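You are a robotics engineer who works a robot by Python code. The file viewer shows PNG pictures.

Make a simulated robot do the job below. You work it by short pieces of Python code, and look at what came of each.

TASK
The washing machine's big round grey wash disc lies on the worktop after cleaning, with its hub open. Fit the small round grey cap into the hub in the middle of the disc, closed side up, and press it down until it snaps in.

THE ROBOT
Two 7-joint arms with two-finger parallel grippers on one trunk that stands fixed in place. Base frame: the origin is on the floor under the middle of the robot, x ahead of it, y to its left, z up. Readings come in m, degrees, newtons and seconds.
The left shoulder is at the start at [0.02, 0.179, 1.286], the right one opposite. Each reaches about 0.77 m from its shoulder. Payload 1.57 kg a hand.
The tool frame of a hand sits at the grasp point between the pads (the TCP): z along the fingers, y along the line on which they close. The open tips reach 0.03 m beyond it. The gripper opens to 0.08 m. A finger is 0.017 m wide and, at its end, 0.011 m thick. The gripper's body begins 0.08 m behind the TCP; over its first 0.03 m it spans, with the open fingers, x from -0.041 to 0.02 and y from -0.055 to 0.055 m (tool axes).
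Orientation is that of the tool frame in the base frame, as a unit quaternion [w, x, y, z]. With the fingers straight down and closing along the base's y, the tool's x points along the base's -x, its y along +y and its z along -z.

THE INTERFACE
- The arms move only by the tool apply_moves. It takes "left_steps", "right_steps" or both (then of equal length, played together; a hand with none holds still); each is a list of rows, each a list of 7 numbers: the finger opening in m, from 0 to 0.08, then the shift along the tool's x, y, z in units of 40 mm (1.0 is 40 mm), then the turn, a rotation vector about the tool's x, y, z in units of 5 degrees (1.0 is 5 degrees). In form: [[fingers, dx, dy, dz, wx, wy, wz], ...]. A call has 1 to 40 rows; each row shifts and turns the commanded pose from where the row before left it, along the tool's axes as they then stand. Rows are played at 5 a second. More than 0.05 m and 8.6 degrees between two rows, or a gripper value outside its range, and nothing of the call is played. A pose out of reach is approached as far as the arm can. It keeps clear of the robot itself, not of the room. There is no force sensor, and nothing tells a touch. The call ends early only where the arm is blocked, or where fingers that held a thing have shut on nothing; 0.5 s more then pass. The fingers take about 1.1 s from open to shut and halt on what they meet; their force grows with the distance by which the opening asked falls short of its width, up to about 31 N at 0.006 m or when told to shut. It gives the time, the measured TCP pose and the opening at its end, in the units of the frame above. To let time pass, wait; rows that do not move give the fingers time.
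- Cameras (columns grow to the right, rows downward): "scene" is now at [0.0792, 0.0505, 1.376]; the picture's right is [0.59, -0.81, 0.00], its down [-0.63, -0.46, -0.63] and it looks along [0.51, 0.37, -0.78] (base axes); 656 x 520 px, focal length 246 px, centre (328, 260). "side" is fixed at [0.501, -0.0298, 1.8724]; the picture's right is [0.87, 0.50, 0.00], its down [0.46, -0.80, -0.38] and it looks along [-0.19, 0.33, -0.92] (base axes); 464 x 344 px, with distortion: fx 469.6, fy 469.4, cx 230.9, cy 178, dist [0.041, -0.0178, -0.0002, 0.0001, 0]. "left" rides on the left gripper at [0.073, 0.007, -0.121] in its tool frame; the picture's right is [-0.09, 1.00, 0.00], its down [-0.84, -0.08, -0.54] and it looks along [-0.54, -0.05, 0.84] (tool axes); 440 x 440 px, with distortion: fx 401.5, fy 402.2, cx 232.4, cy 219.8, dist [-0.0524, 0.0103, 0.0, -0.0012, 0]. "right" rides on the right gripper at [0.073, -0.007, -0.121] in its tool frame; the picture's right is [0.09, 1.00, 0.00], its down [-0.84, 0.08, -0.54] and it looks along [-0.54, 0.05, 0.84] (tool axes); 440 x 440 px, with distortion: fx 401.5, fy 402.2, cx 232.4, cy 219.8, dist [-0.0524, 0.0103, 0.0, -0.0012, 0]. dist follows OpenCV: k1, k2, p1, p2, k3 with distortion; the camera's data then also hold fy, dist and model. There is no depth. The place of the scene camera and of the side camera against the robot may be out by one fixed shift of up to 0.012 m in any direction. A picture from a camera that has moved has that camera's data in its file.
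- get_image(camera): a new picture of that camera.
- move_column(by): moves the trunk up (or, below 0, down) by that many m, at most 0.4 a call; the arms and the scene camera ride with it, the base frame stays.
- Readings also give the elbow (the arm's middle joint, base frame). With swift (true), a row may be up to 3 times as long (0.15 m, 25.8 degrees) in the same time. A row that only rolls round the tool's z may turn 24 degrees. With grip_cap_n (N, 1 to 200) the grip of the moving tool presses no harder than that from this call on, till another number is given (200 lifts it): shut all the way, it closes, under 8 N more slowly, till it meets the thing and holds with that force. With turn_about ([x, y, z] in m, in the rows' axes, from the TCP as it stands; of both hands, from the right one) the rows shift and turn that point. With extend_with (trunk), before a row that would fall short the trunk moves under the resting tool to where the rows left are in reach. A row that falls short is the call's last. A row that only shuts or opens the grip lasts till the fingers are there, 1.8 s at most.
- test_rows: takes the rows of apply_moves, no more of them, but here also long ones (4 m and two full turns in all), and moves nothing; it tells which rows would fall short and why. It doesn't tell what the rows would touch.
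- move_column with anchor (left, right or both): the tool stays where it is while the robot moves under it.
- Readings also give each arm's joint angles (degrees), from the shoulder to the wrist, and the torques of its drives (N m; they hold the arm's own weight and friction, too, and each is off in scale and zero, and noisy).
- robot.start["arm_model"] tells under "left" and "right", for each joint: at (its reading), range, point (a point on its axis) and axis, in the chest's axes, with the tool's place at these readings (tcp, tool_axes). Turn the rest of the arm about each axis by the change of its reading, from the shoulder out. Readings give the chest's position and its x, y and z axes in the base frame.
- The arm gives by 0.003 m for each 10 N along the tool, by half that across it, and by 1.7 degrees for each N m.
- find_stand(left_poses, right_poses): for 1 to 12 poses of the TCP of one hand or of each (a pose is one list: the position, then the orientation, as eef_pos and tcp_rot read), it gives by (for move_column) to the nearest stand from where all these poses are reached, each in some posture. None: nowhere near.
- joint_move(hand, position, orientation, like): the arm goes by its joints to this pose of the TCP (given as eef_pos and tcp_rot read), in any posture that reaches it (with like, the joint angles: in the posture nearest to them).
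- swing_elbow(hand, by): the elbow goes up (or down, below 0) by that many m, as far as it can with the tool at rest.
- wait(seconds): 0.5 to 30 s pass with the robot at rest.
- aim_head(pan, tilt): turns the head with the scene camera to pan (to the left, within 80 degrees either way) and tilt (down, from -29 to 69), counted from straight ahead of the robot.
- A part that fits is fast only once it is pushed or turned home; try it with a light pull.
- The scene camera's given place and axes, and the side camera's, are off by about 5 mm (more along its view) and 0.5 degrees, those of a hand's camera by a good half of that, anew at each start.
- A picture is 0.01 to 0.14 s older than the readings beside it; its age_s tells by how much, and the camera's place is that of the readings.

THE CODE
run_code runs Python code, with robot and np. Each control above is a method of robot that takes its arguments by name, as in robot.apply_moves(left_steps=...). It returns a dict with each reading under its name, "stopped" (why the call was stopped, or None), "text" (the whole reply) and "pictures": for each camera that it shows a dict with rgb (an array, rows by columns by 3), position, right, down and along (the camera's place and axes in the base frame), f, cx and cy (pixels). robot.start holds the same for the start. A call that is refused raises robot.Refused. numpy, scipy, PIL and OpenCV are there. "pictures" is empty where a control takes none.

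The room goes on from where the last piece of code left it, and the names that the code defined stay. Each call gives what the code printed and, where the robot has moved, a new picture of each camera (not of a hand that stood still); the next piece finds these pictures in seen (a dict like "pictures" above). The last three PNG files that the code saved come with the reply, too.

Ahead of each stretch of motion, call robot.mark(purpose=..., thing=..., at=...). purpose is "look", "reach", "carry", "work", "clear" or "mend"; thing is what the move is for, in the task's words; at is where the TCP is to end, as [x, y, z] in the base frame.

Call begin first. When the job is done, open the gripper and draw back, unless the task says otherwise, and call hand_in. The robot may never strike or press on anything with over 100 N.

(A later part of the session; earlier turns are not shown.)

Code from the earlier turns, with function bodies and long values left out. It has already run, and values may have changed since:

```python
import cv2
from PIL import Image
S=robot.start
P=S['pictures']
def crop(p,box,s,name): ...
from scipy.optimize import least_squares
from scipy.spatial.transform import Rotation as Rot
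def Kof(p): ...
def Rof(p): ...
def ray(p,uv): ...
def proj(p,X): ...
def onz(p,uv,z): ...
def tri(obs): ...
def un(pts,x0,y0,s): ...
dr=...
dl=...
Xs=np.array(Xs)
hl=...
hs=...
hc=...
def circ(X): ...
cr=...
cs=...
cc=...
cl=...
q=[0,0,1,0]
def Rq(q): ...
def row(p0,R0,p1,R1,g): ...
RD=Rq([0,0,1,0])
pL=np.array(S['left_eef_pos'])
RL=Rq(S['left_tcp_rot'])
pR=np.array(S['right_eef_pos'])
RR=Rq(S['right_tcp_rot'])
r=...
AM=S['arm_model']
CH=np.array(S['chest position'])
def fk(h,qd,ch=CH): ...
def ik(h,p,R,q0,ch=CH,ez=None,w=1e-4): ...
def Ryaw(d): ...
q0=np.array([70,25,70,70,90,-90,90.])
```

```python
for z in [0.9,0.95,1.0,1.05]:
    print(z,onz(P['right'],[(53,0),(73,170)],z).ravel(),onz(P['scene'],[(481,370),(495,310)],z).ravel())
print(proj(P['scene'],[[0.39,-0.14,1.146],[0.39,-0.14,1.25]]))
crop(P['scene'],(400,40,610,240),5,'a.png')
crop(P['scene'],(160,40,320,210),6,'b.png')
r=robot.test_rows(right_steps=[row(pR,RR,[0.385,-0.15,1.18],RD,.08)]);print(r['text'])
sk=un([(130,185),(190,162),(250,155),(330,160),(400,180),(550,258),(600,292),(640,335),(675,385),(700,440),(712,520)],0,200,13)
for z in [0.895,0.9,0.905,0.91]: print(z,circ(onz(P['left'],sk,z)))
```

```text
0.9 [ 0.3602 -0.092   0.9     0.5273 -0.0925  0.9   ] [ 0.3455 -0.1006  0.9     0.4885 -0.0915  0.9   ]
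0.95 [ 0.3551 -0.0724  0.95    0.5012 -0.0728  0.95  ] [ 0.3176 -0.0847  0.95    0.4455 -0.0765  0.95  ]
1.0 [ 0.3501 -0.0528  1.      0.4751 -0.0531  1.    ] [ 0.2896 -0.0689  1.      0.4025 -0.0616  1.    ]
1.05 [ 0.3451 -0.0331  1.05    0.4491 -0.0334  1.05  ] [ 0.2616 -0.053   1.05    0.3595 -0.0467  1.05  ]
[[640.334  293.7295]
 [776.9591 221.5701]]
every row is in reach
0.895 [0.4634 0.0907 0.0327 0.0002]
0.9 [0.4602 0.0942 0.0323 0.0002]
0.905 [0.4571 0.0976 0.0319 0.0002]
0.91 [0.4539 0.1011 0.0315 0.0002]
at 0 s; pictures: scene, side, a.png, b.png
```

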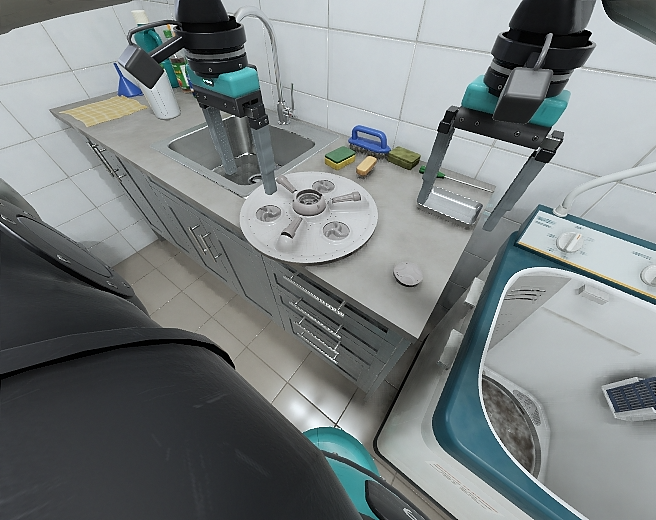

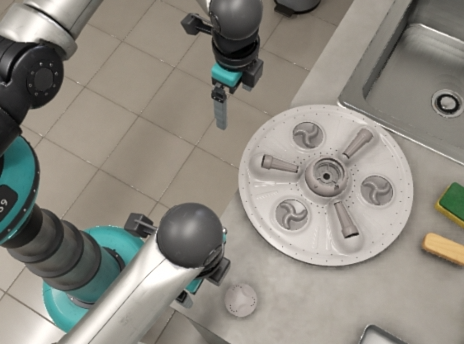

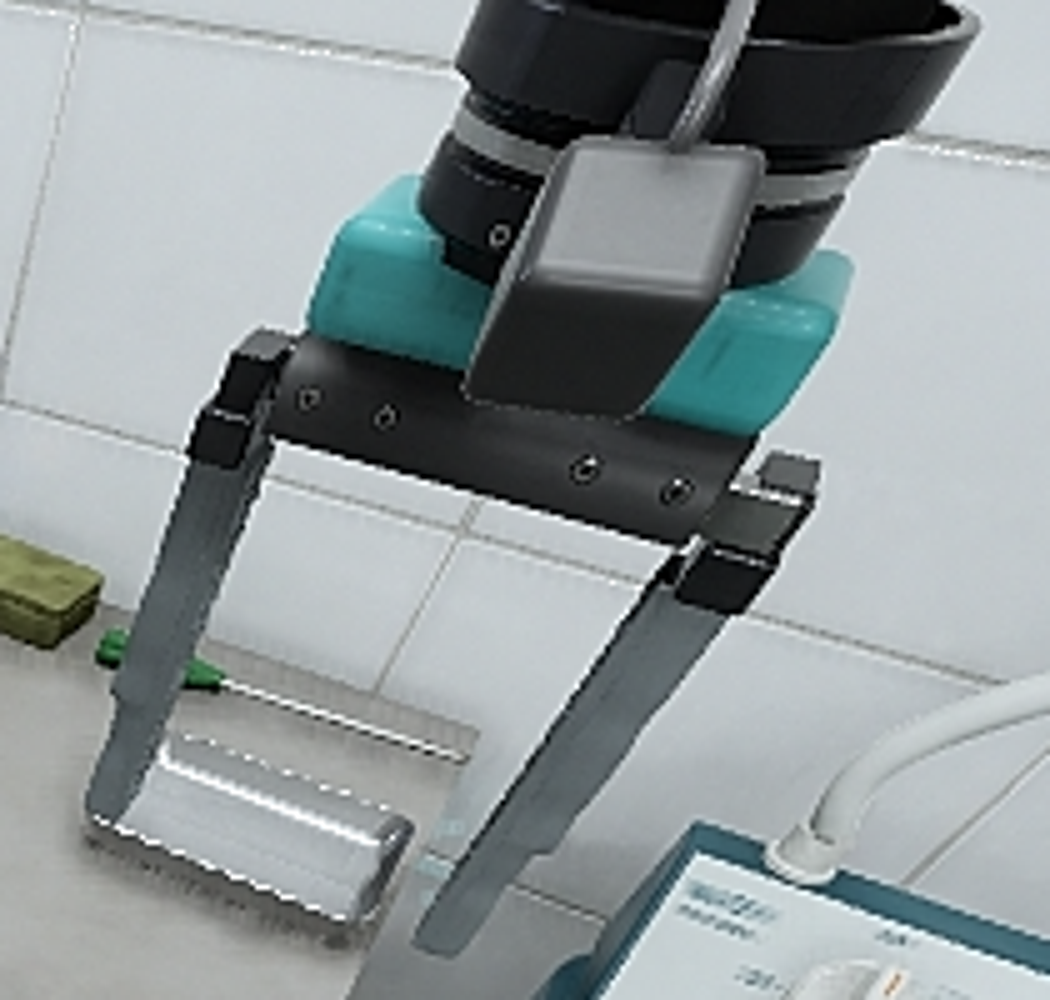

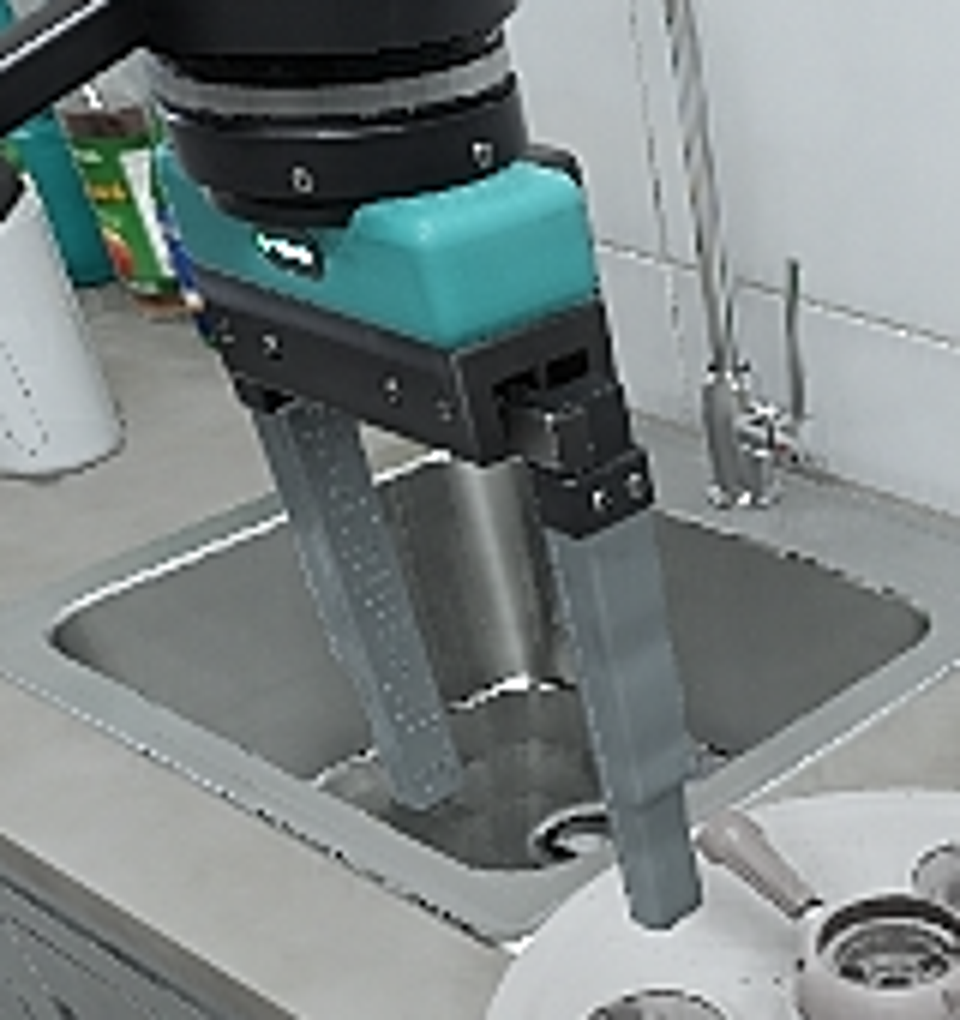

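```python
qa=np.array(AM['left']['at']);qb=ik('left',np.array([0.43,0.11,1.05]),RD,q0,CH,1.265)[0];print(qb)
for s in np.linspace(0,1,11):
    a,b,pts=fk('left',qa+(qb-qa)*s);print(round(s,1),a,b.apply([0,0,1]),pts[3])
crop(P['left'],(105,160,165,220),15,'a.png')
crop(P['left'],(315,145,375,205),15,'b.png')
crop(P['right'],(95,120,155,180),15,'c.png')
```

```text
[ 85.   36.1 -88.1  96.2  85.8 -89.4  60.1]
0.0 [0.2848 0.3603 1.1695] [ 0.0001  0.0001 -1.    ] [0.0396 0.4668 1.34  ]
0.1 [0.2936 0.3564 1.144 ] [ 0.0054 -0.0968 -0.9953] [0.0433 0.4708 1.3072]
0.2 [0.3063 0.3427 1.1187] [ 0.0036 -0.1829 -0.9831] [0.0551 0.4702 1.2765]
0.3 [0.3221 0.3204 1.0959] [-0.0069 -0.2525 -0.9676] [0.0742 0.4652 1.2498]
0.4 [0.3396 0.291  1.0771] [-0.0256 -0.3004 -0.9535] [0.0993 0.4558 1.229 ]
0.5 [0.3572 0.2568 1.063 ] [-0.049  -0.3223 -0.9454] [0.1287 0.4423 1.2153]
0.6 [0.3737 0.2207 1.0534] [-0.0714 -0.3153 -0.9463] [0.1604 0.4251 1.2096]
0.7 [0.3886 0.1854 1.0479] [-0.0852 -0.278  -0.9568] [0.1925 0.4046 1.2122]
0.8 [0.4022 0.1537 1.0456] [-0.0822 -0.2108 -0.9741] [0.2229 0.3814 1.2229]
0.9 [0.4155 0.128  1.0463] [-0.055  -0.1164 -0.9917] [0.2497 0.3558 1.2409]
1.0 [0.4303 0.11   1.0503] [ 0.0012  0.0008 -1.    ] [0.2715 0.3285 1.2651]
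at 0 s; pictures: a.png, b.png, c.png
```

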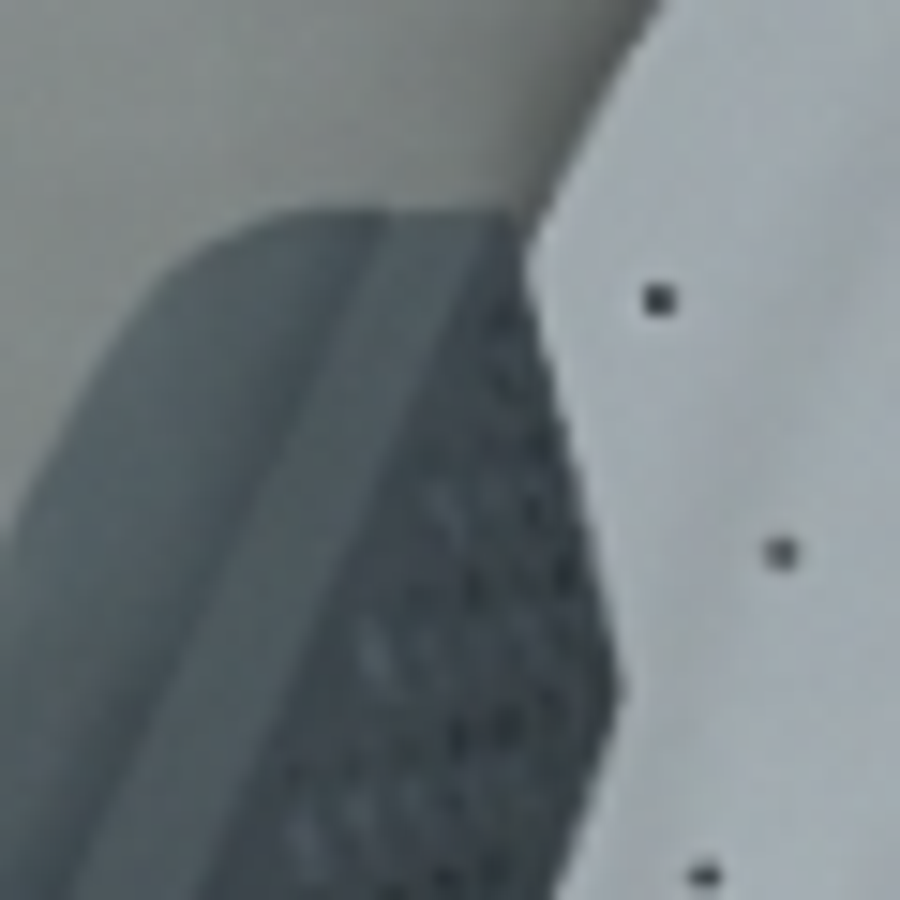

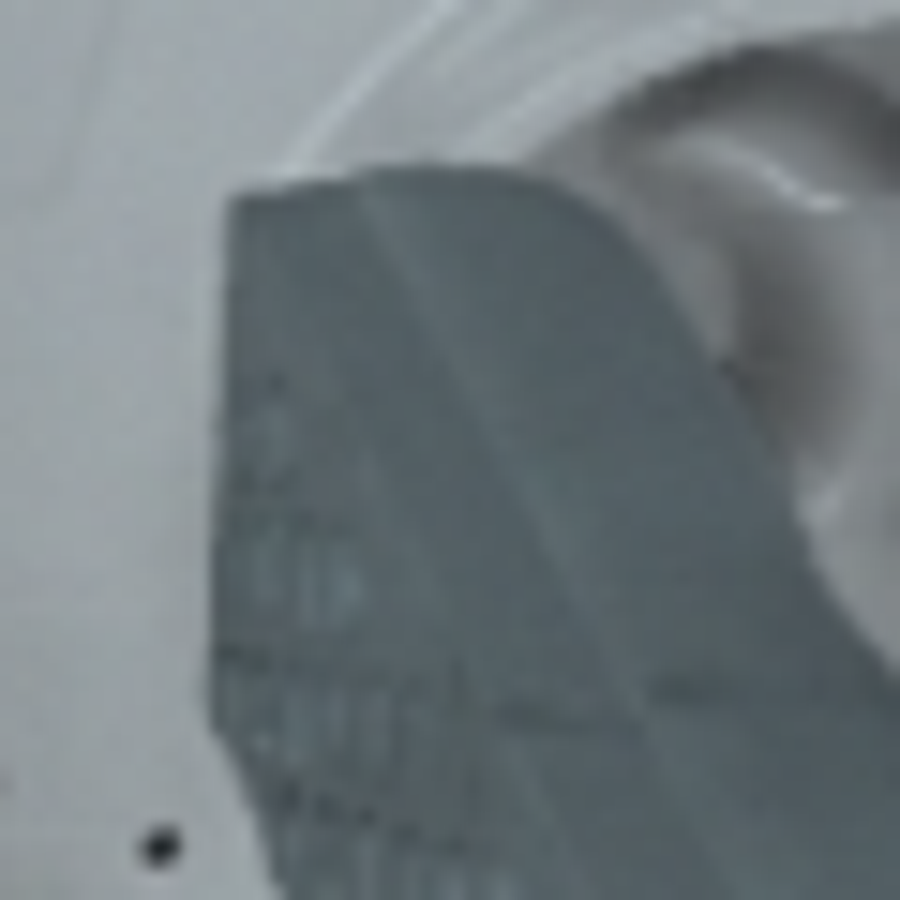

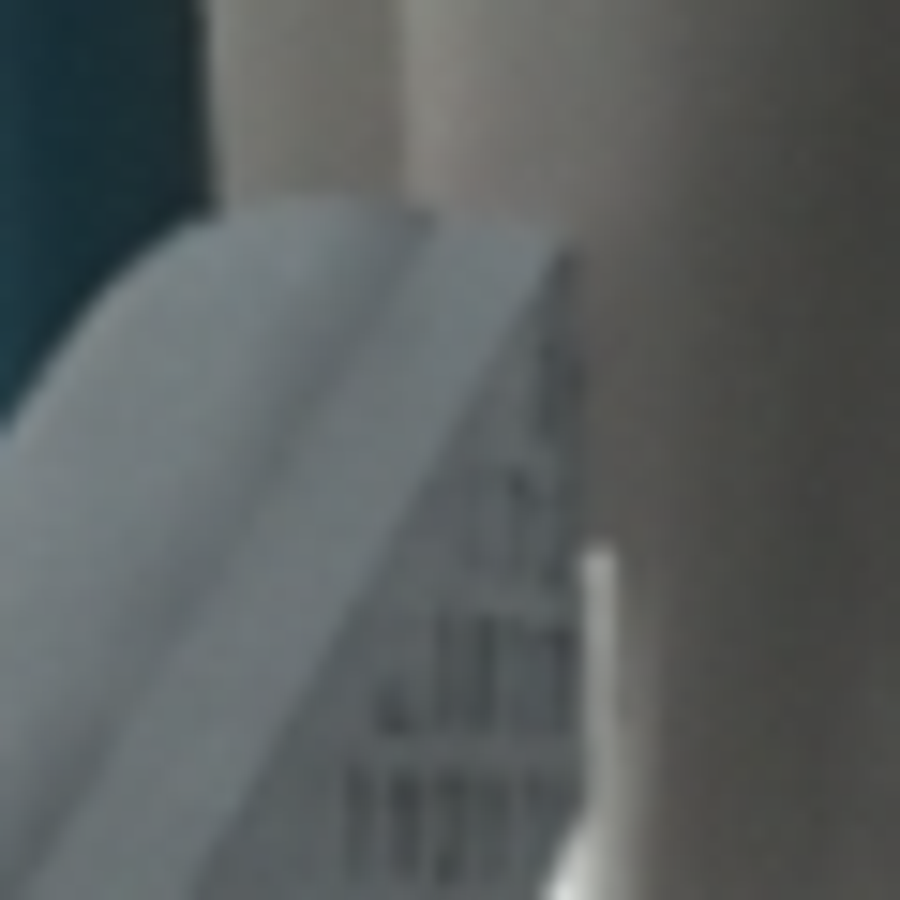

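```python
from scipy.spatial.transform import Slerp
def path_rows(p0,R0,pts,Rs,gs):
    rows=[];p,R=np.array(p0),R0
    for p1,R1,g in zip(pts,Rs,gs):
        rows.append(row(p,R,p1,R1,g));p,R=np.array(p1),R1
    return rows
def line(p0,R0,p1,R1,g,n,ease=True):
    s=np.arange(1,n+1)/n
    if ease: s=(1-np.cos(np.pi*s))/2
    sl=Slerp([0,1],Rot.concatenate([R0,R1]))
    return path_rows(p0,R0,[np.array(p0)+(np.array(p1)-p0)*x for x in s],[sl(min(x,1)) for x in s],[g]*n)
robot.mark(purpose='clear',thing='small round grey cap',at=[0.385,-0.14,1.1765])
r=robot.apply_moves(right_steps=line(pR,RR,[0.385,-0.14,1.1765],RR,.08,7));print(r['text'])
if r['stopped'] is None:
    robot.mark(purpose='reach',thing='small round grey cap',at=[0.44,0.11,1.05])
    r=robot.joint_move(hand='left',position=[0.44,0.11,1.05],orientation=[0,0,1,0],like=[float(x) for x in qb]);print(r['text'])
    V1=robot.get_image(camera='left');print(V1['text'])
```

```text
t: 1.8
left_eef_pos: [0.2843, 0.3599, 1.1693]
left_tcp_rot: [0.0, 0.0, 1.0, 0.001]
left_opening: 0.08
left_joint angles: [10.1, 99.4, 3.1, 119.1, 104.6, -96.9, 29.4]
left_joint torques: [4.93, 10.65, 5.99, -1.49, 0.01, 0.27, -0.06]
left_elbow: [0.0401, 0.4655, 1.3398]
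right_eef_pos: [0.3846, -0.1372, 1.1756]
right_tcp_rot: [0.0, -0.001, 1.0, 0.0]
right_opening: 0.0802
right_joint angles: [97.5, 44.0, -80.1, 106.9, -80.2, 102.7, -115.6]
right_joint torques: [11.43, -1.14, 4.44, -0.8, -0.02, 0.21, -0.05]
right_elbow: [0.2451, -0.3623, 1.3198]
right joints allow a turn about the tool's z of: [290.0, -50.0]
trunk travel left (down, up): [-0.34, 0.23]
chest position: [-0.0002, -0.0, 1.2864]
chest axes: [[1.0, 0.0, 0.0], [0.0, 1.0, 0.0], [0.0, 0.0, 1.0]]
head pan, tilt: [36.1, 51.1]
t: 4.8
left_eef_pos: [0.4407, 0.1115, 1.0502]
left_tcp_rot: [0.0, 0.0, 1.0, 0.0]
left_opening: 0.08
left_joint angles: [83.7, 35.0, -85.9, 93.0, 85.0, -90.6, 57.8]
left_joint torques: [13.01, 0.91, 6.76, 0.12, -0.02, 0.21, -0.08]
left_elbow: [0.275, 0.3247, 1.2586]
right_eef_pos: [0.3849, -0.1367, 1.1756]
right_tcp_rot: [0.0, 0.0, 1.0, -0.001]
right_opening: 0.0802
right_joint angles: [98.6, 43.8, -81.0, 106.6, -79.6, 102.4, -115.6]
right_joint torques: [10.91, -0.39, 4.41, -1.05, -0.03, 0.16, -0.06]
right_elbow: [0.2454, -0.3604, 1.324]
trunk travel left (down, up): [-0.34, 0.23]
chest position: [-0.0, 0.0, 1.285]
chest axes: [[1.0, 0.0, -0.0001], [0.0, 1.0, 0.0001], [0.0001, -0.0001, 1.0]]
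head pan, tilt: [36.1, 51.1]
taken
at 5 s; pictures: scene, right, left, side
```

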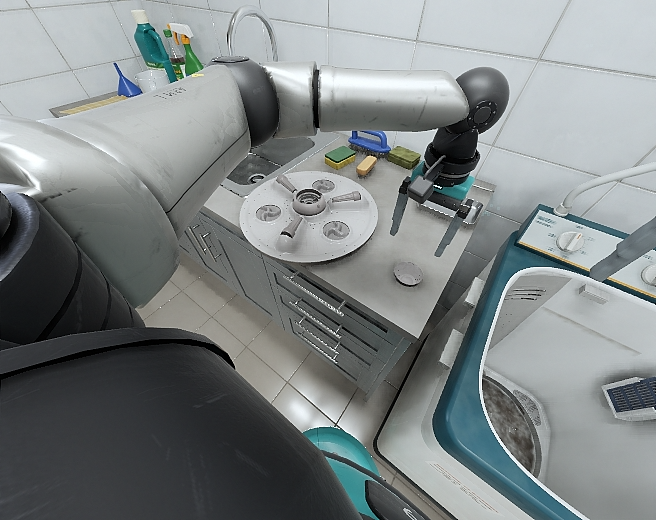

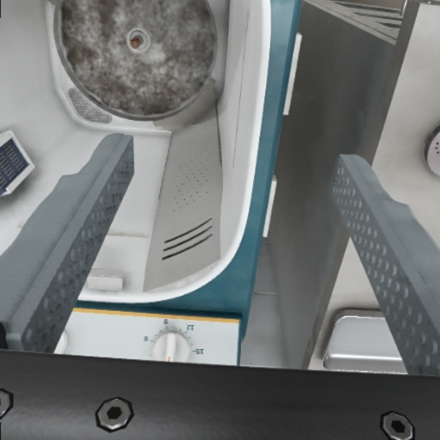

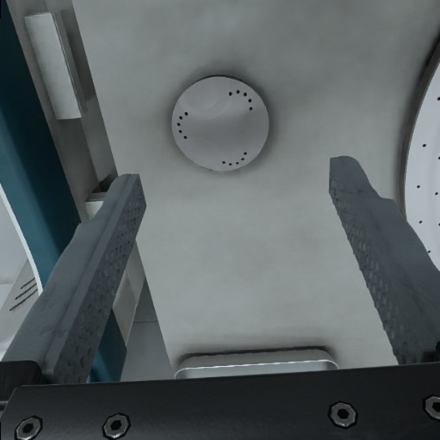

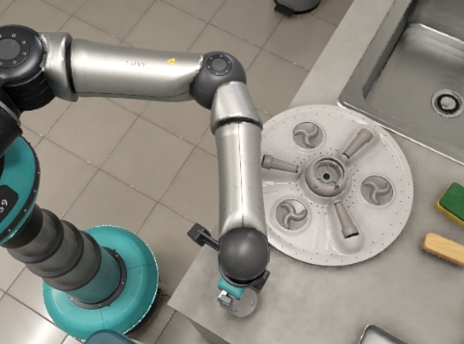

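```python
from scipy import ndimage as ndi
R1=r
L1=V1['pictures']['left'];seen1=dict(seen)
print({a:b for a,b in L1.items() if a!='rgb'}, V1.keys())
def camtool(p,rd):
    Rt=Rq(rd['left_tcp_rot']);return Rt.inv().apply(p['position']-np.array(rd['left_eef_pos'])),Rt.inv().as_matrix()@Rof(p)
print(camtool(P['left'],S));print(camtool(L1,R1))
def dots(p,box,thr=18,k=7):
    g=p['rgb'].astype(float).mean(2)
    bh=cv2.morphologyEx(g.astype(np.float32),cv2.MORPH_BLACKHAT,cv2.getStructuringElement(cv2.MORPH_ELLIPSE,(k,k)))
    m=np.zeros_like(g,bool);m[box[1]:box[3],box[0]:box[2]]=True
    lab,n=ndi.label((bh>thr)&m)
    out=[]
    for i in range(1,n+1):
        yy,xx=np.nonzero(lab==i)
        if np.ptp(xx)>k+1 or np.ptp(yy)>k+1: continue
        w=bh[yy,xx]-thr*0.8;out.append([(xx*w).sum()/w.sum(),(yy*w).sum()/w.sum(),w.sum()])
    return np.array(out)
D1=dots(L1,(170,80,270,175));print(len(D1))
def match(pred,D):
    off=np.zeros(2)
    off=D[:,:2].mean(0)-pred.mean(0)
    for it in range(3):
        idx=[np.argmin(np.linalg.norm(D[:,:2]-(x+off),axis=1)) for x in pred]
        off=np.median(D[idx,:2]-pred,axis=0)
    return D[idx,:2]
d1=match(proj(L1,Xs),D1);print(d1)
for a,b in zip(dl,d1): print(tri([(P['left'],a),(L1,b)]))
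tips=np.r_[un([(515,208),(625,692)],105,160,15),un([(229,197),(208,720)],315,145,15)]
Rt=Rq(R1['left_tcp_rot']);pt=np.array(R1['left_eef_pos'])
print(tips,proj(L1,pt+Rt.apply([[.0085,-.04,.03],[-.0085,-.04,.03],[.0085,.04,.03],[-.0085,.04,.03]])))
print(Rt.inv().apply(onz(L1,tips,pt[2]-.03)-pt))
crop(L1,(160,62,280,182),8,'a.png')
crop(seen['right'],(390,115,440,190),12,'b.png')
```

```text
{'position': array([0.3658, 0.1166, 1.1715]), 'right': array([ 0.0933,  0.9956, -0.0016]), 'down': array([ 0.8371, -0.0776,  0.5416]), 'along': array([ 0.5391, -0.0519, -0.8406]), 'f': 401.5, 'cx': 232.4, 'cy': 219.8, 'fy': 402.2, 'dist': array([-0.0524,  0.0103,  0.    , -0.0012,  0.    ]), 'model': 'radial', 'age_s': 0.052} dict_keys(['stopped', 'text', 'taken', 'pictures'])
(array([ 0.0742,  0.0059, -0.1232]), array([[-0.0926, -0.8364, -0.5402],
       [ 0.9957, -0.0768, -0.0517],
       [ 0.0017, -0.5427,  0.8399]]))
(array([ 0.0749,  0.0051, -0.1213]), array([[-0.0933, -0.8371, -0.5391],
       [ 0.9956, -0.0776, -0.0519],
       [ 0.0016, -0.5416,  0.8406]]))
39
[[229.9611  93.3828]
 [241.0028  80.3364]
 [241.0028  80.3364]
 [251.5859  86.304 ]
 [249.4601 100.1944]
 [177.0309  97.9074]
 [173.     107.0708]
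 [172.     109.5391]
 [178.1819 123.8786]
 [178.1819 123.8786]
 [223.2914 162.0419]
 [223.2914 162.0419]
 [236.8228 162.6529]
 [244.7993 153.0751]
 [244.7993 153.0751]]
(array([0.4333, 0.1083, 0.9218]), [array([0.1, 0.1]), array([-0.1, -0.2])])
(array([0.4268, 0.1168, 0.927 ]), [array([-1.2, -1.5]), array([1.8, 3. ])])
(array([0.4296, 0.1177, 0.9223]), [array([-2.4, -2.8]), array([3.5, 5.7])])
(array([0.4319, 0.1233, 0.927 ]), [array([-1.8, -2.3]), array([2.7, 4.6])])
(array([0.4403, 0.121 , 0.9235]), [array([-1.2, -1.6]), array([1.8, 3.1])])
(array([0.4376, 0.078 , 0.9225]), [array([-3.4, -3.4]), array([5.2, 7. ])])
(array([0.4427, 0.0734, 0.92  ]), [array([-2.5, -2.6]), array([3.8, 5.2])])
(array([0.444 , 0.0734, 0.9232]), [array([-3.1, -3.2]), array([4.6, 6.4])])
(array([0.4514, 0.0743, 0.9226]), [array([-1.2, -1.4]), array([1.8, 2.7])])
(array([0.4537, 0.0754, 0.9223]), [array([-2.7, -3. ]), array([4. , 5.9])])
(array([0.4791, 0.0993, 0.9215]), [array([0. , 0.1]), array([-0.1, -0.2])])
(array([0.4838, 0.0994, 0.9147]), [array([-0.6, -1. ]), array([0.9, 1.9])])
(array([0.4809, 0.1084, 0.9203]), [array([0.1, 0.1]), array([-0.1, -0.2])])
(array([0.4742, 0.115 , 0.9245]), [array([-0.6, -1.1]), array([1., 2.])])
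(array([0.4741, 0.1144, 0.9211]), [array([0. , 0.1]), array([-0. , -0.1])])
[[138.8333 173.3667]
 [146.1667 205.6333]
 [329.7667 157.6333]
 [328.3667 192.5   ]] [[139.2552 164.3574]
 [147.6877 199.938 ]
 [334.3749 147.6664]
 [332.7571 184.9084]]
[[ 0.0045 -0.0411  0.03  ]
 [-0.0113 -0.0413  0.03  ]
 [ 0.0043  0.0383  0.03  ]
 [-0.012   0.0383  0.03  ]]
at 5 s; pictures: a.png, b.png
```

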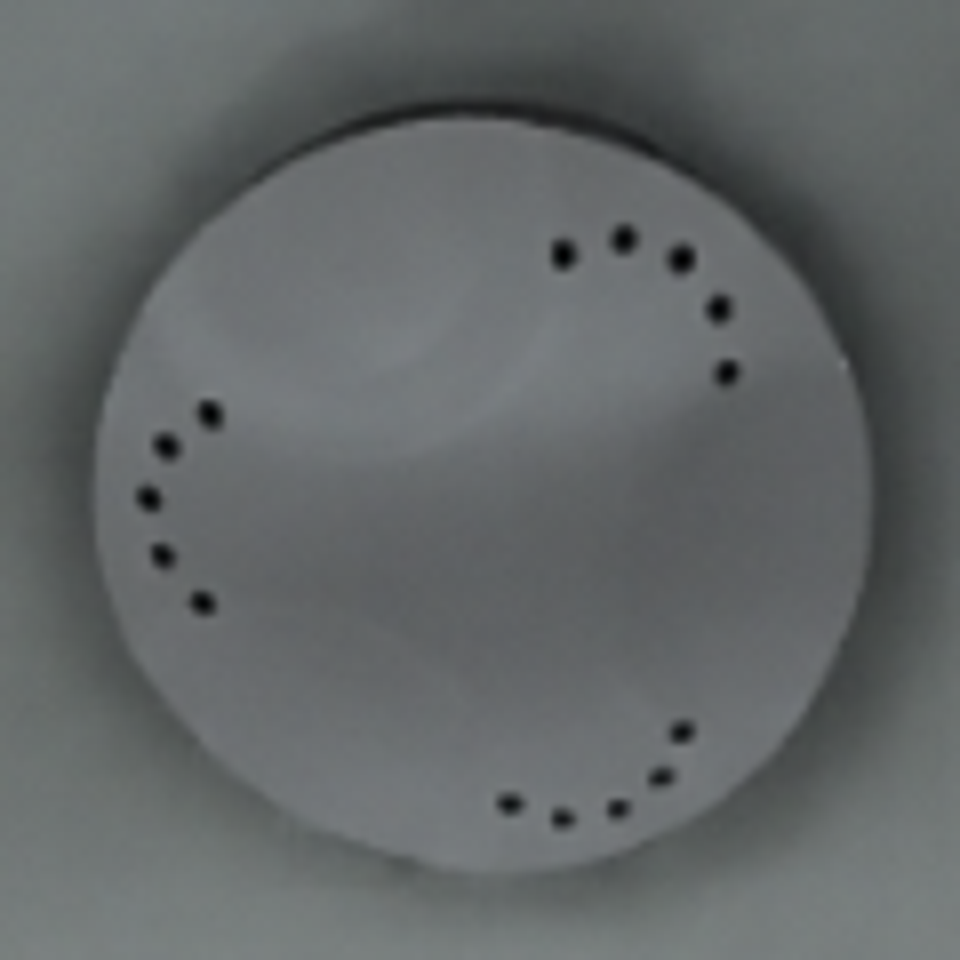

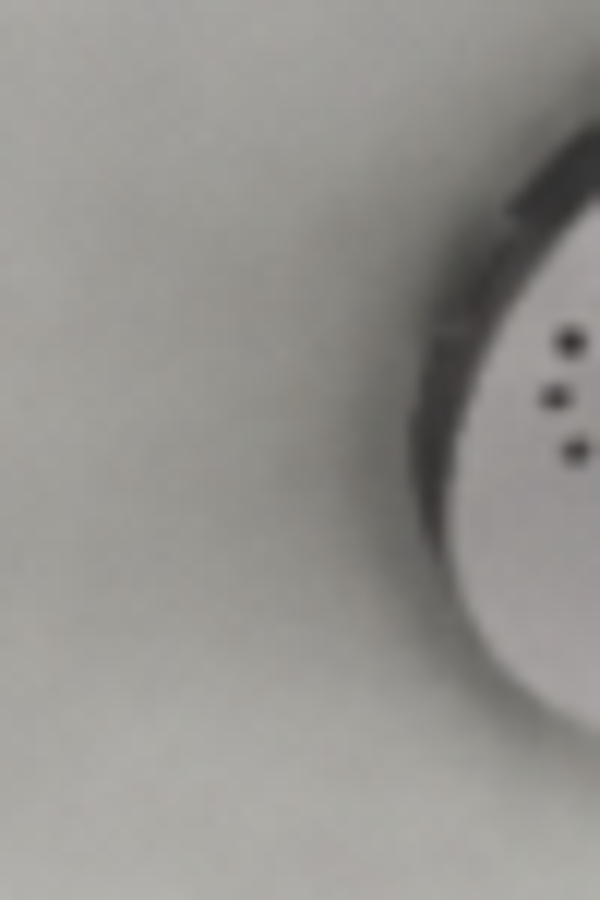

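```python
def refine(p,uv,rad=2.6):
    g=p['rgb'].astype(float).mean(2);out=[]
    yy,xx=np.mgrid[:g.shape[0],:g.shape[1]]
    for c in np.array(uv,float):
        for it in range(4):
            d=np.hypot(xx-c[0],yy-c[1]);m=d<rad
            bg=np.percentile(g[d<rad+2.5],70)
            w=np.clip(bg-g[m]-4,0,None)
            if w.sum()>0: c=np.array([(xx[m]*w).sum(),(yy[m]*w).sum()])/w.sum()
        out.append(c)
    return np.array(out)
d1=refine(L1,un([(563,254),(624,239),(681,259),(719,309),(727,372),(210,414),(167,446),(149,497),(162,555),(203,602),(510,803),(563,818),(618,808),(661,777),(682,732)],160,62,8))
drr=refine(P['right'],dr,2.2)
ds=un([(328,262),(348,222),(388,200),(425,193),(466,220),(278,547),(278,597),(300,637),(340,657),(387,652),(655,549),(692,531),(711,492),(709,439),(676,406)],215,275,18)
tipsR=np.r_[un([(575,240),(585,810)],95,120,15),un([(680,310),(662,379)],0,0,2)]
Rt_=Rq(S['right_tcp_rot']);print(Rt_.inv().apply(onz(P['right'],tipsR,pR[2]-.03)-pR))
NOM={'left':(np.array([.0735,.0065,-.1215]),(camtool(P['left'],S)[1]+camtool(L1,R1)[1])/2),
     'right':(np.array([.0735,-.0065,-.1215]),Rt_.inv().as_matrix()@Rof(P['right']))}
def mk(p,pos,R):
    o=dict(p);o['position']=pos;o['right'],o['down'],o['along']=R.T;return o
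views={}  # name: (cam, pic, reading)
views['L0']=('left',P['left'],S);views['L1']=('left',L1,R1);views['R0']=('right',P['right'],S);views['R1']=('right',seen1['right'],R1)
views['side']=('side',P['side'],None);views['scene']=('scene',P['scene'],None)
obs=[]
for i in range(15):
    if i not in (6,7): obs.append(('L0',f'c{i}',dl[i],.4))
    obs+= [('L1',f'c{i}',d1[i],.2),('R0',f'c{i}',drr[i],.25),('side',f'c{i}',ds[i],.5)]
for i,u in zip((6,7,8),un([(570,342),(556,398),(575,451)],390,115,12)): obs.append(('R1',f'c{i}',u,.3))
obs+=[('L0','hole',un([(458,435)],240,200,8)[0],.3),('side','hole',un([(473,426)],295,148,15)[0],.3),('scene','hole',un([(435,435)],280,175,15)[0],1.)]
def BA(verbose=True):
    names=sorted({o[1] for o in obs});X0=np.array([tri([(views[o[0]][1],o[2]) for o in obs if o[1]==n])[0] for n in names])
    hv=[k for k in views if views[k][2] is not None];cams=['left','right','side','scene']
    byv={k:([names.index(o[1]) for o in obs if o[0]==k],np.array([o[2] for o in obs if o[0]==k]),np.array([o[3] for o in obs if o[0]==k])) for k in views}
    def unpack(x):
        ce={c:x[6*i:6*i+6] for i,c in enumerate(cams)};ve={k:x[24+6*i:30+6*i] for i,k in enumerate(hv)}
        X=X0+x[24+6*len(hv):].reshape(-1,3)*1e-3
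        M={h:(NOM[h][0]+ce[h][:3]*1e-3,Rot.from_rotvec(np.radians(ce[h][3:])).as_matrix()@NOM[h][1]) for h in NOM}
        C={};T={}
        for k,(c,p,rd) in views.items():
            if rd is None: C[k]=mk(p,p['position']+ce[c][:3]*1e-3,Rot.from_rotvec(np.radians(ce[c][3:])).as_matrix()@Rof(p))
            else:
                Ra=Rq(rd[c+'_tcp_rot']);Rb=Rot.from_matrix(Rof(p)@NOM[c][1].T);Rm=Rot.concatenate([Ra,Rb]).mean()
                pm=(np.array(rd[c+'_eef_pos'])+p['position']-Rm.apply(NOM[c][0]))/2
                Rm=Rot.from_rotvec(np.radians(ve[k][3:]))*Rm;pm=pm+ve[k][:3]*1e-3;T[k]=(pm,Rm)
                C[k]=mk(p,pm+Rm.apply(M[c][0]),Rm.as_matrix()@M[c][1])
        return ce,ve,X,M,C,T
    TP=np.array([[.008,-.04,.03],[-.008,-.04,.03],[.008,.04,.03],[-.008,.04,.03]])
    def f(x):
        ce,ve,X,M,C,T=unpack(x);r=[]
        for c in cams: r.append(ce[c]/np.array([3,3,3,.3,.3,.3] if c in NOM else [6,6,6,.5,.5,.5]))
        for k in hv: r.append(ve[k]/np.array([.6,.6,.6,.08,.08,.08]))
        for k,(ii,uv,sg) in byv.items():
            if len(ii): r.append(((proj(C[k],X[ii])-uv)/sg[:,None]).ravel())
        r.append((proj(mk(P['left'],*M['left']),TP)-tips).ravel()/.7)
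        r.append((proj(mk(P['right'],*M['right']),TP)-tipsR).ravel()/1.2)
        return np.concatenate(r)
    s=least_squares(f,np.zeros(24+6*len(hv)+X0.size),diff_step=None)
    ce,ve,X,M,C,T=unpack(s.x)
    if verbose:
        print('chi2',2*s.cost,len(s.fun)-len(s.x));print(ce);print(ve);print(s.fun[-16:])
    return dict(zip(names,X)),M,C,T
X,M,C,T=BA()
cd=np.array([X[f'c{i}'] for i in range(15)]);print(cd,cd.mean(0),X['hole'],{k:v[0] for k,v in T.items()})
c1=un([(470,115),(350,135),(250,188),(160,280),(108,390),(96,500),(120,635),(190,740),(290,820),(420,866),(520,875),(650,843),(760,765),(840,650),(872,510),(845,370),(780,260),(680,175),(580,130)],160,62,8)
for z in [.912,.915,.918,.921]:
    print(z,circ(onz(C['L1'],c1,z)),circ(onz(C['L0'],cl,z)),circ(onz(C['R0'],cr,z)),circ(onz(C['L0'],sk,z-.009)))
for z in [.965,.97,.975]: print(z,circ(onz(C['L0'],hl,z)),circ(onz(C['side'],hs,z)))
```

```text
[[ 0.0139 -0.0405  0.0301]
 [-0.0028 -0.0408  0.0301]
 [ 0.0138  0.0427  0.0299]
 [-0.0022  0.0426  0.0299]]
chi2 71.60684069594674 96
{'left': array([ 5.928 ,  0.5473, -0.6229,  0.2622, -0.0979, -0.1744]), 'right': array([-7.215 , -2.0173,  6.1667, -0.1293,  0.2133, -0.3954]), 'side': array([ 0.2468,  3.0792, -6.2042,  0.0208, -0.1155,  0.307 ]), 'scene': array([-2.1472, -1.2655, -3.0747, -0.2012,  0.2633,  0.0321])}
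{'L0': array([-0.0206,  0.024 ,  0.1135, -0.0076, -0.0031, -0.002 ]), 'L1': array([ 0.1696, -0.5919,  0.1481, -0.0181, -0.0175,  0.0131]), 'R0': array([ 0.8632,  0.8253,  0.3492,  0.0637, -0.0662, -0.0048]), 'R1': array([-0.9932, -0.2756, -0.518 , -0.0519,  0.0912,  0.0553])}
[-0.1971 -0.2613  0.3784  0.0407  0.1768  0.5315  0.114  -0.7462 -0.0423 -0.4032  0.3509 -0.4731 -0.4979  0.0847 -0.7276  1.1913]
[[0.4289 0.108  0.9228]
 [0.4285 0.1128 0.9218]
 [0.4305 0.1171 0.9213]
 [0.4344 0.1198 0.922 ]
 [0.4394 0.12   0.9229]
 [0.4391 0.0789 0.9228]
 [0.4431 0.0743 0.9173]
 [0.4464 0.0726 0.9205]
 [0.45   0.0735 0.9237]
 [0.4546 0.0759 0.9228]
 [0.4747 0.0992 0.923 ]
 [0.477  0.1035 0.9217]
 [0.4765 0.1083 0.9217]
 [0.4739 0.1122 0.9218]
 [0.4695 0.1142 0.9225]] [0.4511 0.0994 0.9219] [0.482  0.4114 0.9411] {'L0': array([0.2838, 0.3596, 1.1703]), 'L1': array([0.4401, 0.1102, 1.0502]), 'R0': array([0.3954, 0.0712, 1.1764]), 'R1': array([ 0.3831, -0.1373,  1.1755])}
0.912 [0.4534 0.0988 0.0329 0.0002] [0.4555 0.0953 0.0327 0.0006] [0.4531 0.1    0.0326 0.0002] [0.4549 0.0951 0.0321 0.0002]
0.915 [0.4523 0.099  0.0325 0.0002] [0.4535 0.0974 0.0324 0.0006] [0.4521 0.0997 0.0324 0.0002] [0.453  0.0972 0.0319 0.0002]
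0.918 [0.4513 0.0992 0.0321 0.0002] [0.4515 0.0996 0.0322 0.0006] [0.4511 0.0994 0.0321 0.0002] [0.451  0.0993 0.0316 0.0002]
0.921 [0.4502 0.0994 0.0317 0.0002] [0.4495 0.1017 0.0319 0.0006] [0.4502 0.0991 0.0318 0.0002] [0.4491 0.1014 0.0314 0.0002]
0.965 [0.4828 0.4114 0.0327 0.0006] [0.4824 0.4115 0.0329 0.0002]
0.97 [0.4786 0.4107 0.0322 0.0006] [0.4825 0.409  0.0327 0.0002]
0.975 [0.4743 0.41   0.0317 0.0006] [0.4826 0.4066 0.0325 0.0002]
at 5 s; pictures: none, as the robot has not moved
```

```python
capc=np.array([0.4512,0.0994])
e=onz(C['L0'],un([(420,190),(545,256)],0,200,13),.909)[:,:2]-capc;print(np.degrees(np.arctan2(e[:,1],e[:,0])))
e=onz(C['R1'],un([(510,215),(437,335)],390,115,12),.909)[:,:2]-capc;print(np.degrees(np.arctan2(e[:,1],e[:,0])))
cmd_p=np.array([0.44,0.11,1.05]);cmd_R=RD
def go(p1,R1_,g,n,ease=True,**k):
    global cmd_p,cmd_R
    r=robot.apply_moves(left_steps=line(cmd_p,cmd_R,p1,R1_,g,n,ease),**k)
    cmd_p,cmd_R=np.array(p1,float),R1_
    show(r);return r
def show(r):
    print('stopped',r['stopped'],'t',r['t'],'cmd',cmd_p,'pos',r['left_eef_pos'],'roterr',np.degrees((Rq(r['left_tcp_rot'])*cmd_R.inv()).as_rotvec()),'open',r['left_opening'],'\n q',r['left_joint angles'],'tau',r['left_joint torques'],'chest',r['chest position'])
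def snap(name,r):
    p=robot.get_image(camera='left')['pictures']['left'];views[name]=('left',p,r);return p
RG=Ryaw(18)
robot.mark(purpose='reach',thing='small round grey cap',at=[0.4512,0.0994,0.965])
r=go([0.4512,0.0994,0.965],RG,.08,6)
L2=snap('L2',r)
crop(L2,(120,70,350,300),4,'a.png')
```

```text
[150.2654 128.5818]
[-117.7706  -98.344 ]
stopped None t 6.5 cmd [0.4512 0.0994 0.965 ] pos [0.4513, 0.0999, 0.9657] roterr [ 0.2263  0.0358 -0.1679] open 0.08 
 q [74.7, 30.2, -88.3, 84.9, 77.2, -83.1, 73.1] tau [13.09, 0.95, 5.99, 0.65, -0.09, 0.3, -0.06] chest [-0.0001, 0.0, 1.285]
at 6 s; pictures: scene, left, side, a.png
```

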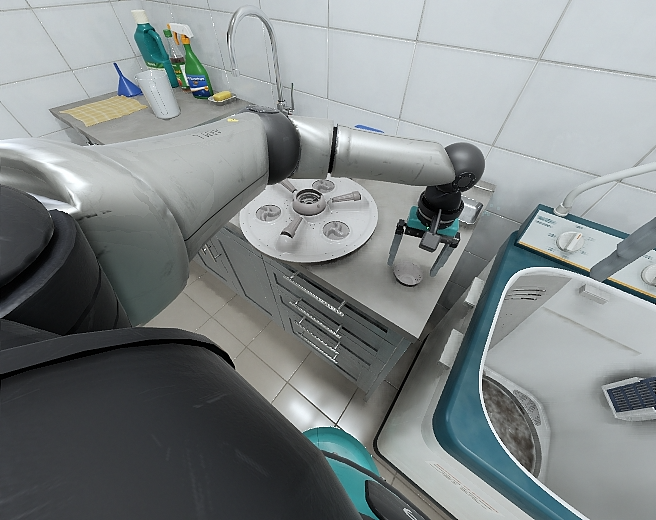

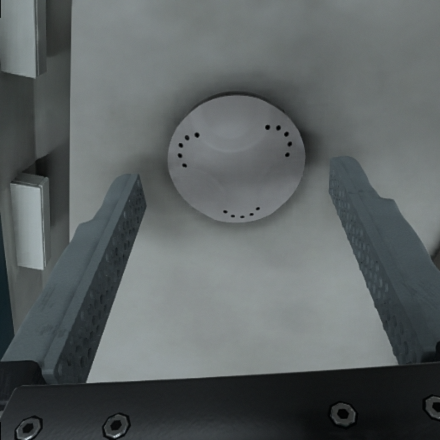

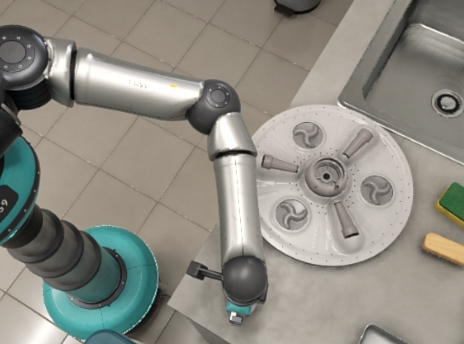

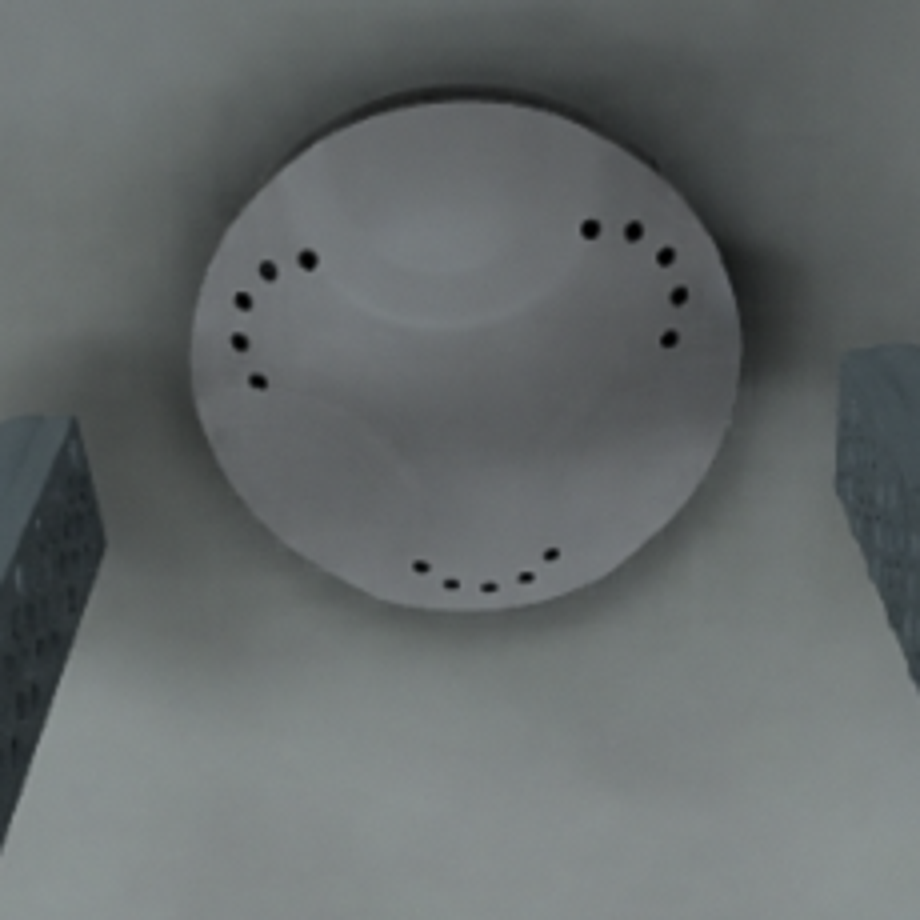

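```python
d2=refine(L2,un([(590,229),(633,231),(666,256),(679,296),(669,339),(308,260),(268,270),(243,301),(239,342),(258,381),(420,567),(451,584),(489,587),(526,577),(551,554)],120,70,4),3.6)
obs+=[('L2',f'c{i}',d2[i],.2) for i in range(15)]
X,M,C,T=BA()
cd=np.array([X[f'c{i}'] for i in range(15)]);print(cd,cd.mean(0),X['hole'],{k:v[0] for k,v in T.items()})
c2=un([(465,100),(380,112),(310,148),(250,200),(208,270),(191,355),(203,430),(240,497),(300,555),(400,604),(470,611),(560,597),(620,568),(690,500),(732,415),(742,340),(725,260),(680,190),(620,143),(550,111)],120,70,4)
for z in [.915,.917,.919,.921]:
    print(z,circ(onz(C['L2'],c2,z)),circ(onz(C['L1'],c1,z)),circ(onz(C['L0'],cl,z)),circ(onz(C['L0'],sk,z-.009)))
# height of the rim round the cap, for given radii
def cyl(p,uv,c,rad):
    d=ray(p,uv);o=p['position'];out=[]
    for v in d:
        a=v[:2]@v[:2];b=2*v[:2]@(o[:2]-c);cc_=(o[:2]-c)@(o[:2]-c)-rad**2;D=b*b-4*a*cc_
        if D<0: out.append([np.nan]*2);continue
        Xp=o+v*(-b-np.sqrt(D))/(2*a);out.append([np.degrees(np.arctan2(Xp[1]-c[1],Xp[0]-c[0])),Xp[2]])
    return np.array(out)
cen=cd.mean(0)[:2]
print(cyl(C['L0'],cl[:8],cen,.0322).T)
print(cyl(C['L0'],sk,cen,.0316).T)
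print(cyl(C['L2'],un([(465,100),(465,84)],120,70,4),cen,.0322).T,cyl(C['L2'],un([(465,84)],120,70,4),cen,.0316).T,cyl(C['L2'],un([(465,84)],120,70,4),cen,.030).T,cyl(C['L0'],sk,cen,.030).T)
crop(seen['scene'],(378,235,458,305),12,'a.png')
im=L2['rgb'][80:170,160:315].astype(float);im=np.clip(im*2.2,0,255).astype(np.uint8);Image.fromarray(im).resize((155*7,90*7),Image.BICUBIC).save('b.png')
im=P['left']['rgb'][205:265,0:65].astype(float);im=np.clip(im*2.5,0,255).astype(np.uint8);Image.fromarray(im).resize((65*14,60*14),Image.BICUBIC).save('c.png')
```

```text
chi2 96.90463993011163 126
{'left': array([ 5.754 ,  0.2259, -0.8608,  0.1723, -0.0097, -0.2201]), 'right': array([-7.4453, -2.2068,  6.1837, -0.2021,  0.2929, -0.4046]), 'side': array([ 0.2495,  3.3634, -6.4192,  0.0278, -0.1018,  0.2937]), 'scene': array([-2.3434, -1.146 , -3.1569, -0.1988,  0.2777,  0.0467])}
{'L0': array([-0.0599,  0.0548,  0.1344, -0.007 ,  0.0001, -0.003 ]), 'L1': array([ 0.034 , -0.2816, -0.1213, -0.0047, -0.0156,  0.0094]), 'R0': array([ 0.8271,  0.9158,  0.3067,  0.0716, -0.0644, -0.0043]), 'R1': array([-1.0299, -0.2932, -0.5485, -0.0529,  0.0963,  0.0546]), 'L2': array([ 0.2497, -0.4179,  0.3245, -0.009 , -0.0005,  0.0081])}
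[-0.0558 -0.2778  0.4544  0.0545  0.1318  0.5457  0.0475 -0.7451 -0.1149 -0.3636  0.2683 -0.3892 -0.4777  0.0756 -0.706   1.2112]
[[0.4287 0.1085 0.9223]
 [0.4282 0.1133 0.9214]
 [0.4303 0.1176 0.9209]
 [0.4342 0.1202 0.9215]
 [0.4391 0.1205 0.9222]
 [0.4389 0.0793 0.9222]
 [0.4429 0.075  0.9174]
 [0.4461 0.0731 0.9201]
 [0.4498 0.0738 0.9231]
 [0.4545 0.0763 0.9221]
 [0.4746 0.0997 0.9221]
 [0.4768 0.1039 0.9211]
 [0.4765 0.1087 0.9207]
 [0.4737 0.1127 0.9212]
 [0.4693 0.1147 0.9221]] [0.4509 0.0998 0.9214] [0.4818 0.4119 0.9406] {'L0': array([0.2838, 0.3597, 1.1703]), 'L1': array([0.44  , 0.1105, 1.05  ]), 'R0': array([0.3954, 0.0712, 1.1764]), 'R1': array([ 0.3831, -0.1373,  1.1755]), 'L2': array([0.4508, 0.099 , 0.9667])}
0.915 [0.452  0.1003 0.0327 0.0002] [0.4519 0.0995 0.0325 0.0002] [0.4529 0.0984 0.0323 0.0006] [0.4524 0.098  0.0318 0.0002]
0.917 [0.4511 0.1001 0.0323 0.0002] [0.4512 0.0996 0.0322 0.0002] [0.4516 0.0998 0.0322 0.0006] [0.4511 0.0994 0.0317 0.0002]
0.919 [0.4502 0.0998 0.0319 0.0002] [0.4505 0.0998 0.0319 0.0002] [0.4502 0.1012 0.032  0.0006] [0.4498 0.1008 0.0315 0.0002]
0.921 [0.4493 0.0996 0.0315 0.0002] [0.4498 0.0999 0.0317 0.0002] [0.4489 0.1026 0.0318 0.0006] [0.4486 0.1022 0.0313 0.0002]
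[[-145.0233 -162.9757  177.8514  156.8625  138.1836  118.1178   96.4918   73.4916]
 [   0.9194    0.9172    0.9172    0.9184    0.9184    0.9186    0.917     0.9159]]
[[-160.8104 -171.7115  177.7755  164.8035  153.3632  127.7795  118.4095  108.9756   98.6147   87.6953   72.2638]
 [   0.9086    0.9079    0.908     0.9081    0.9087    0.909     0.9083    0.9083    0.9083    0.9084    0.909 ]]
[[-166.8364 -166.9254]
 [   0.917     0.9106]] [[-166.955 ]
 [   0.9084]] [[-167.0398]
 [   0.9024]] [[-146.5282 -165.945  -178.6062  166.9632  154.635   127.487   117.5479  107.4767   96.2602   84.0666   64.5685]
 [   0.9       0.904     0.9052    0.9058    0.9067    0.9071    0.9064    0.9063    0.906     0.9056    0.9041]]
at 6 s; pictures: a.png, b.png, c.png
```

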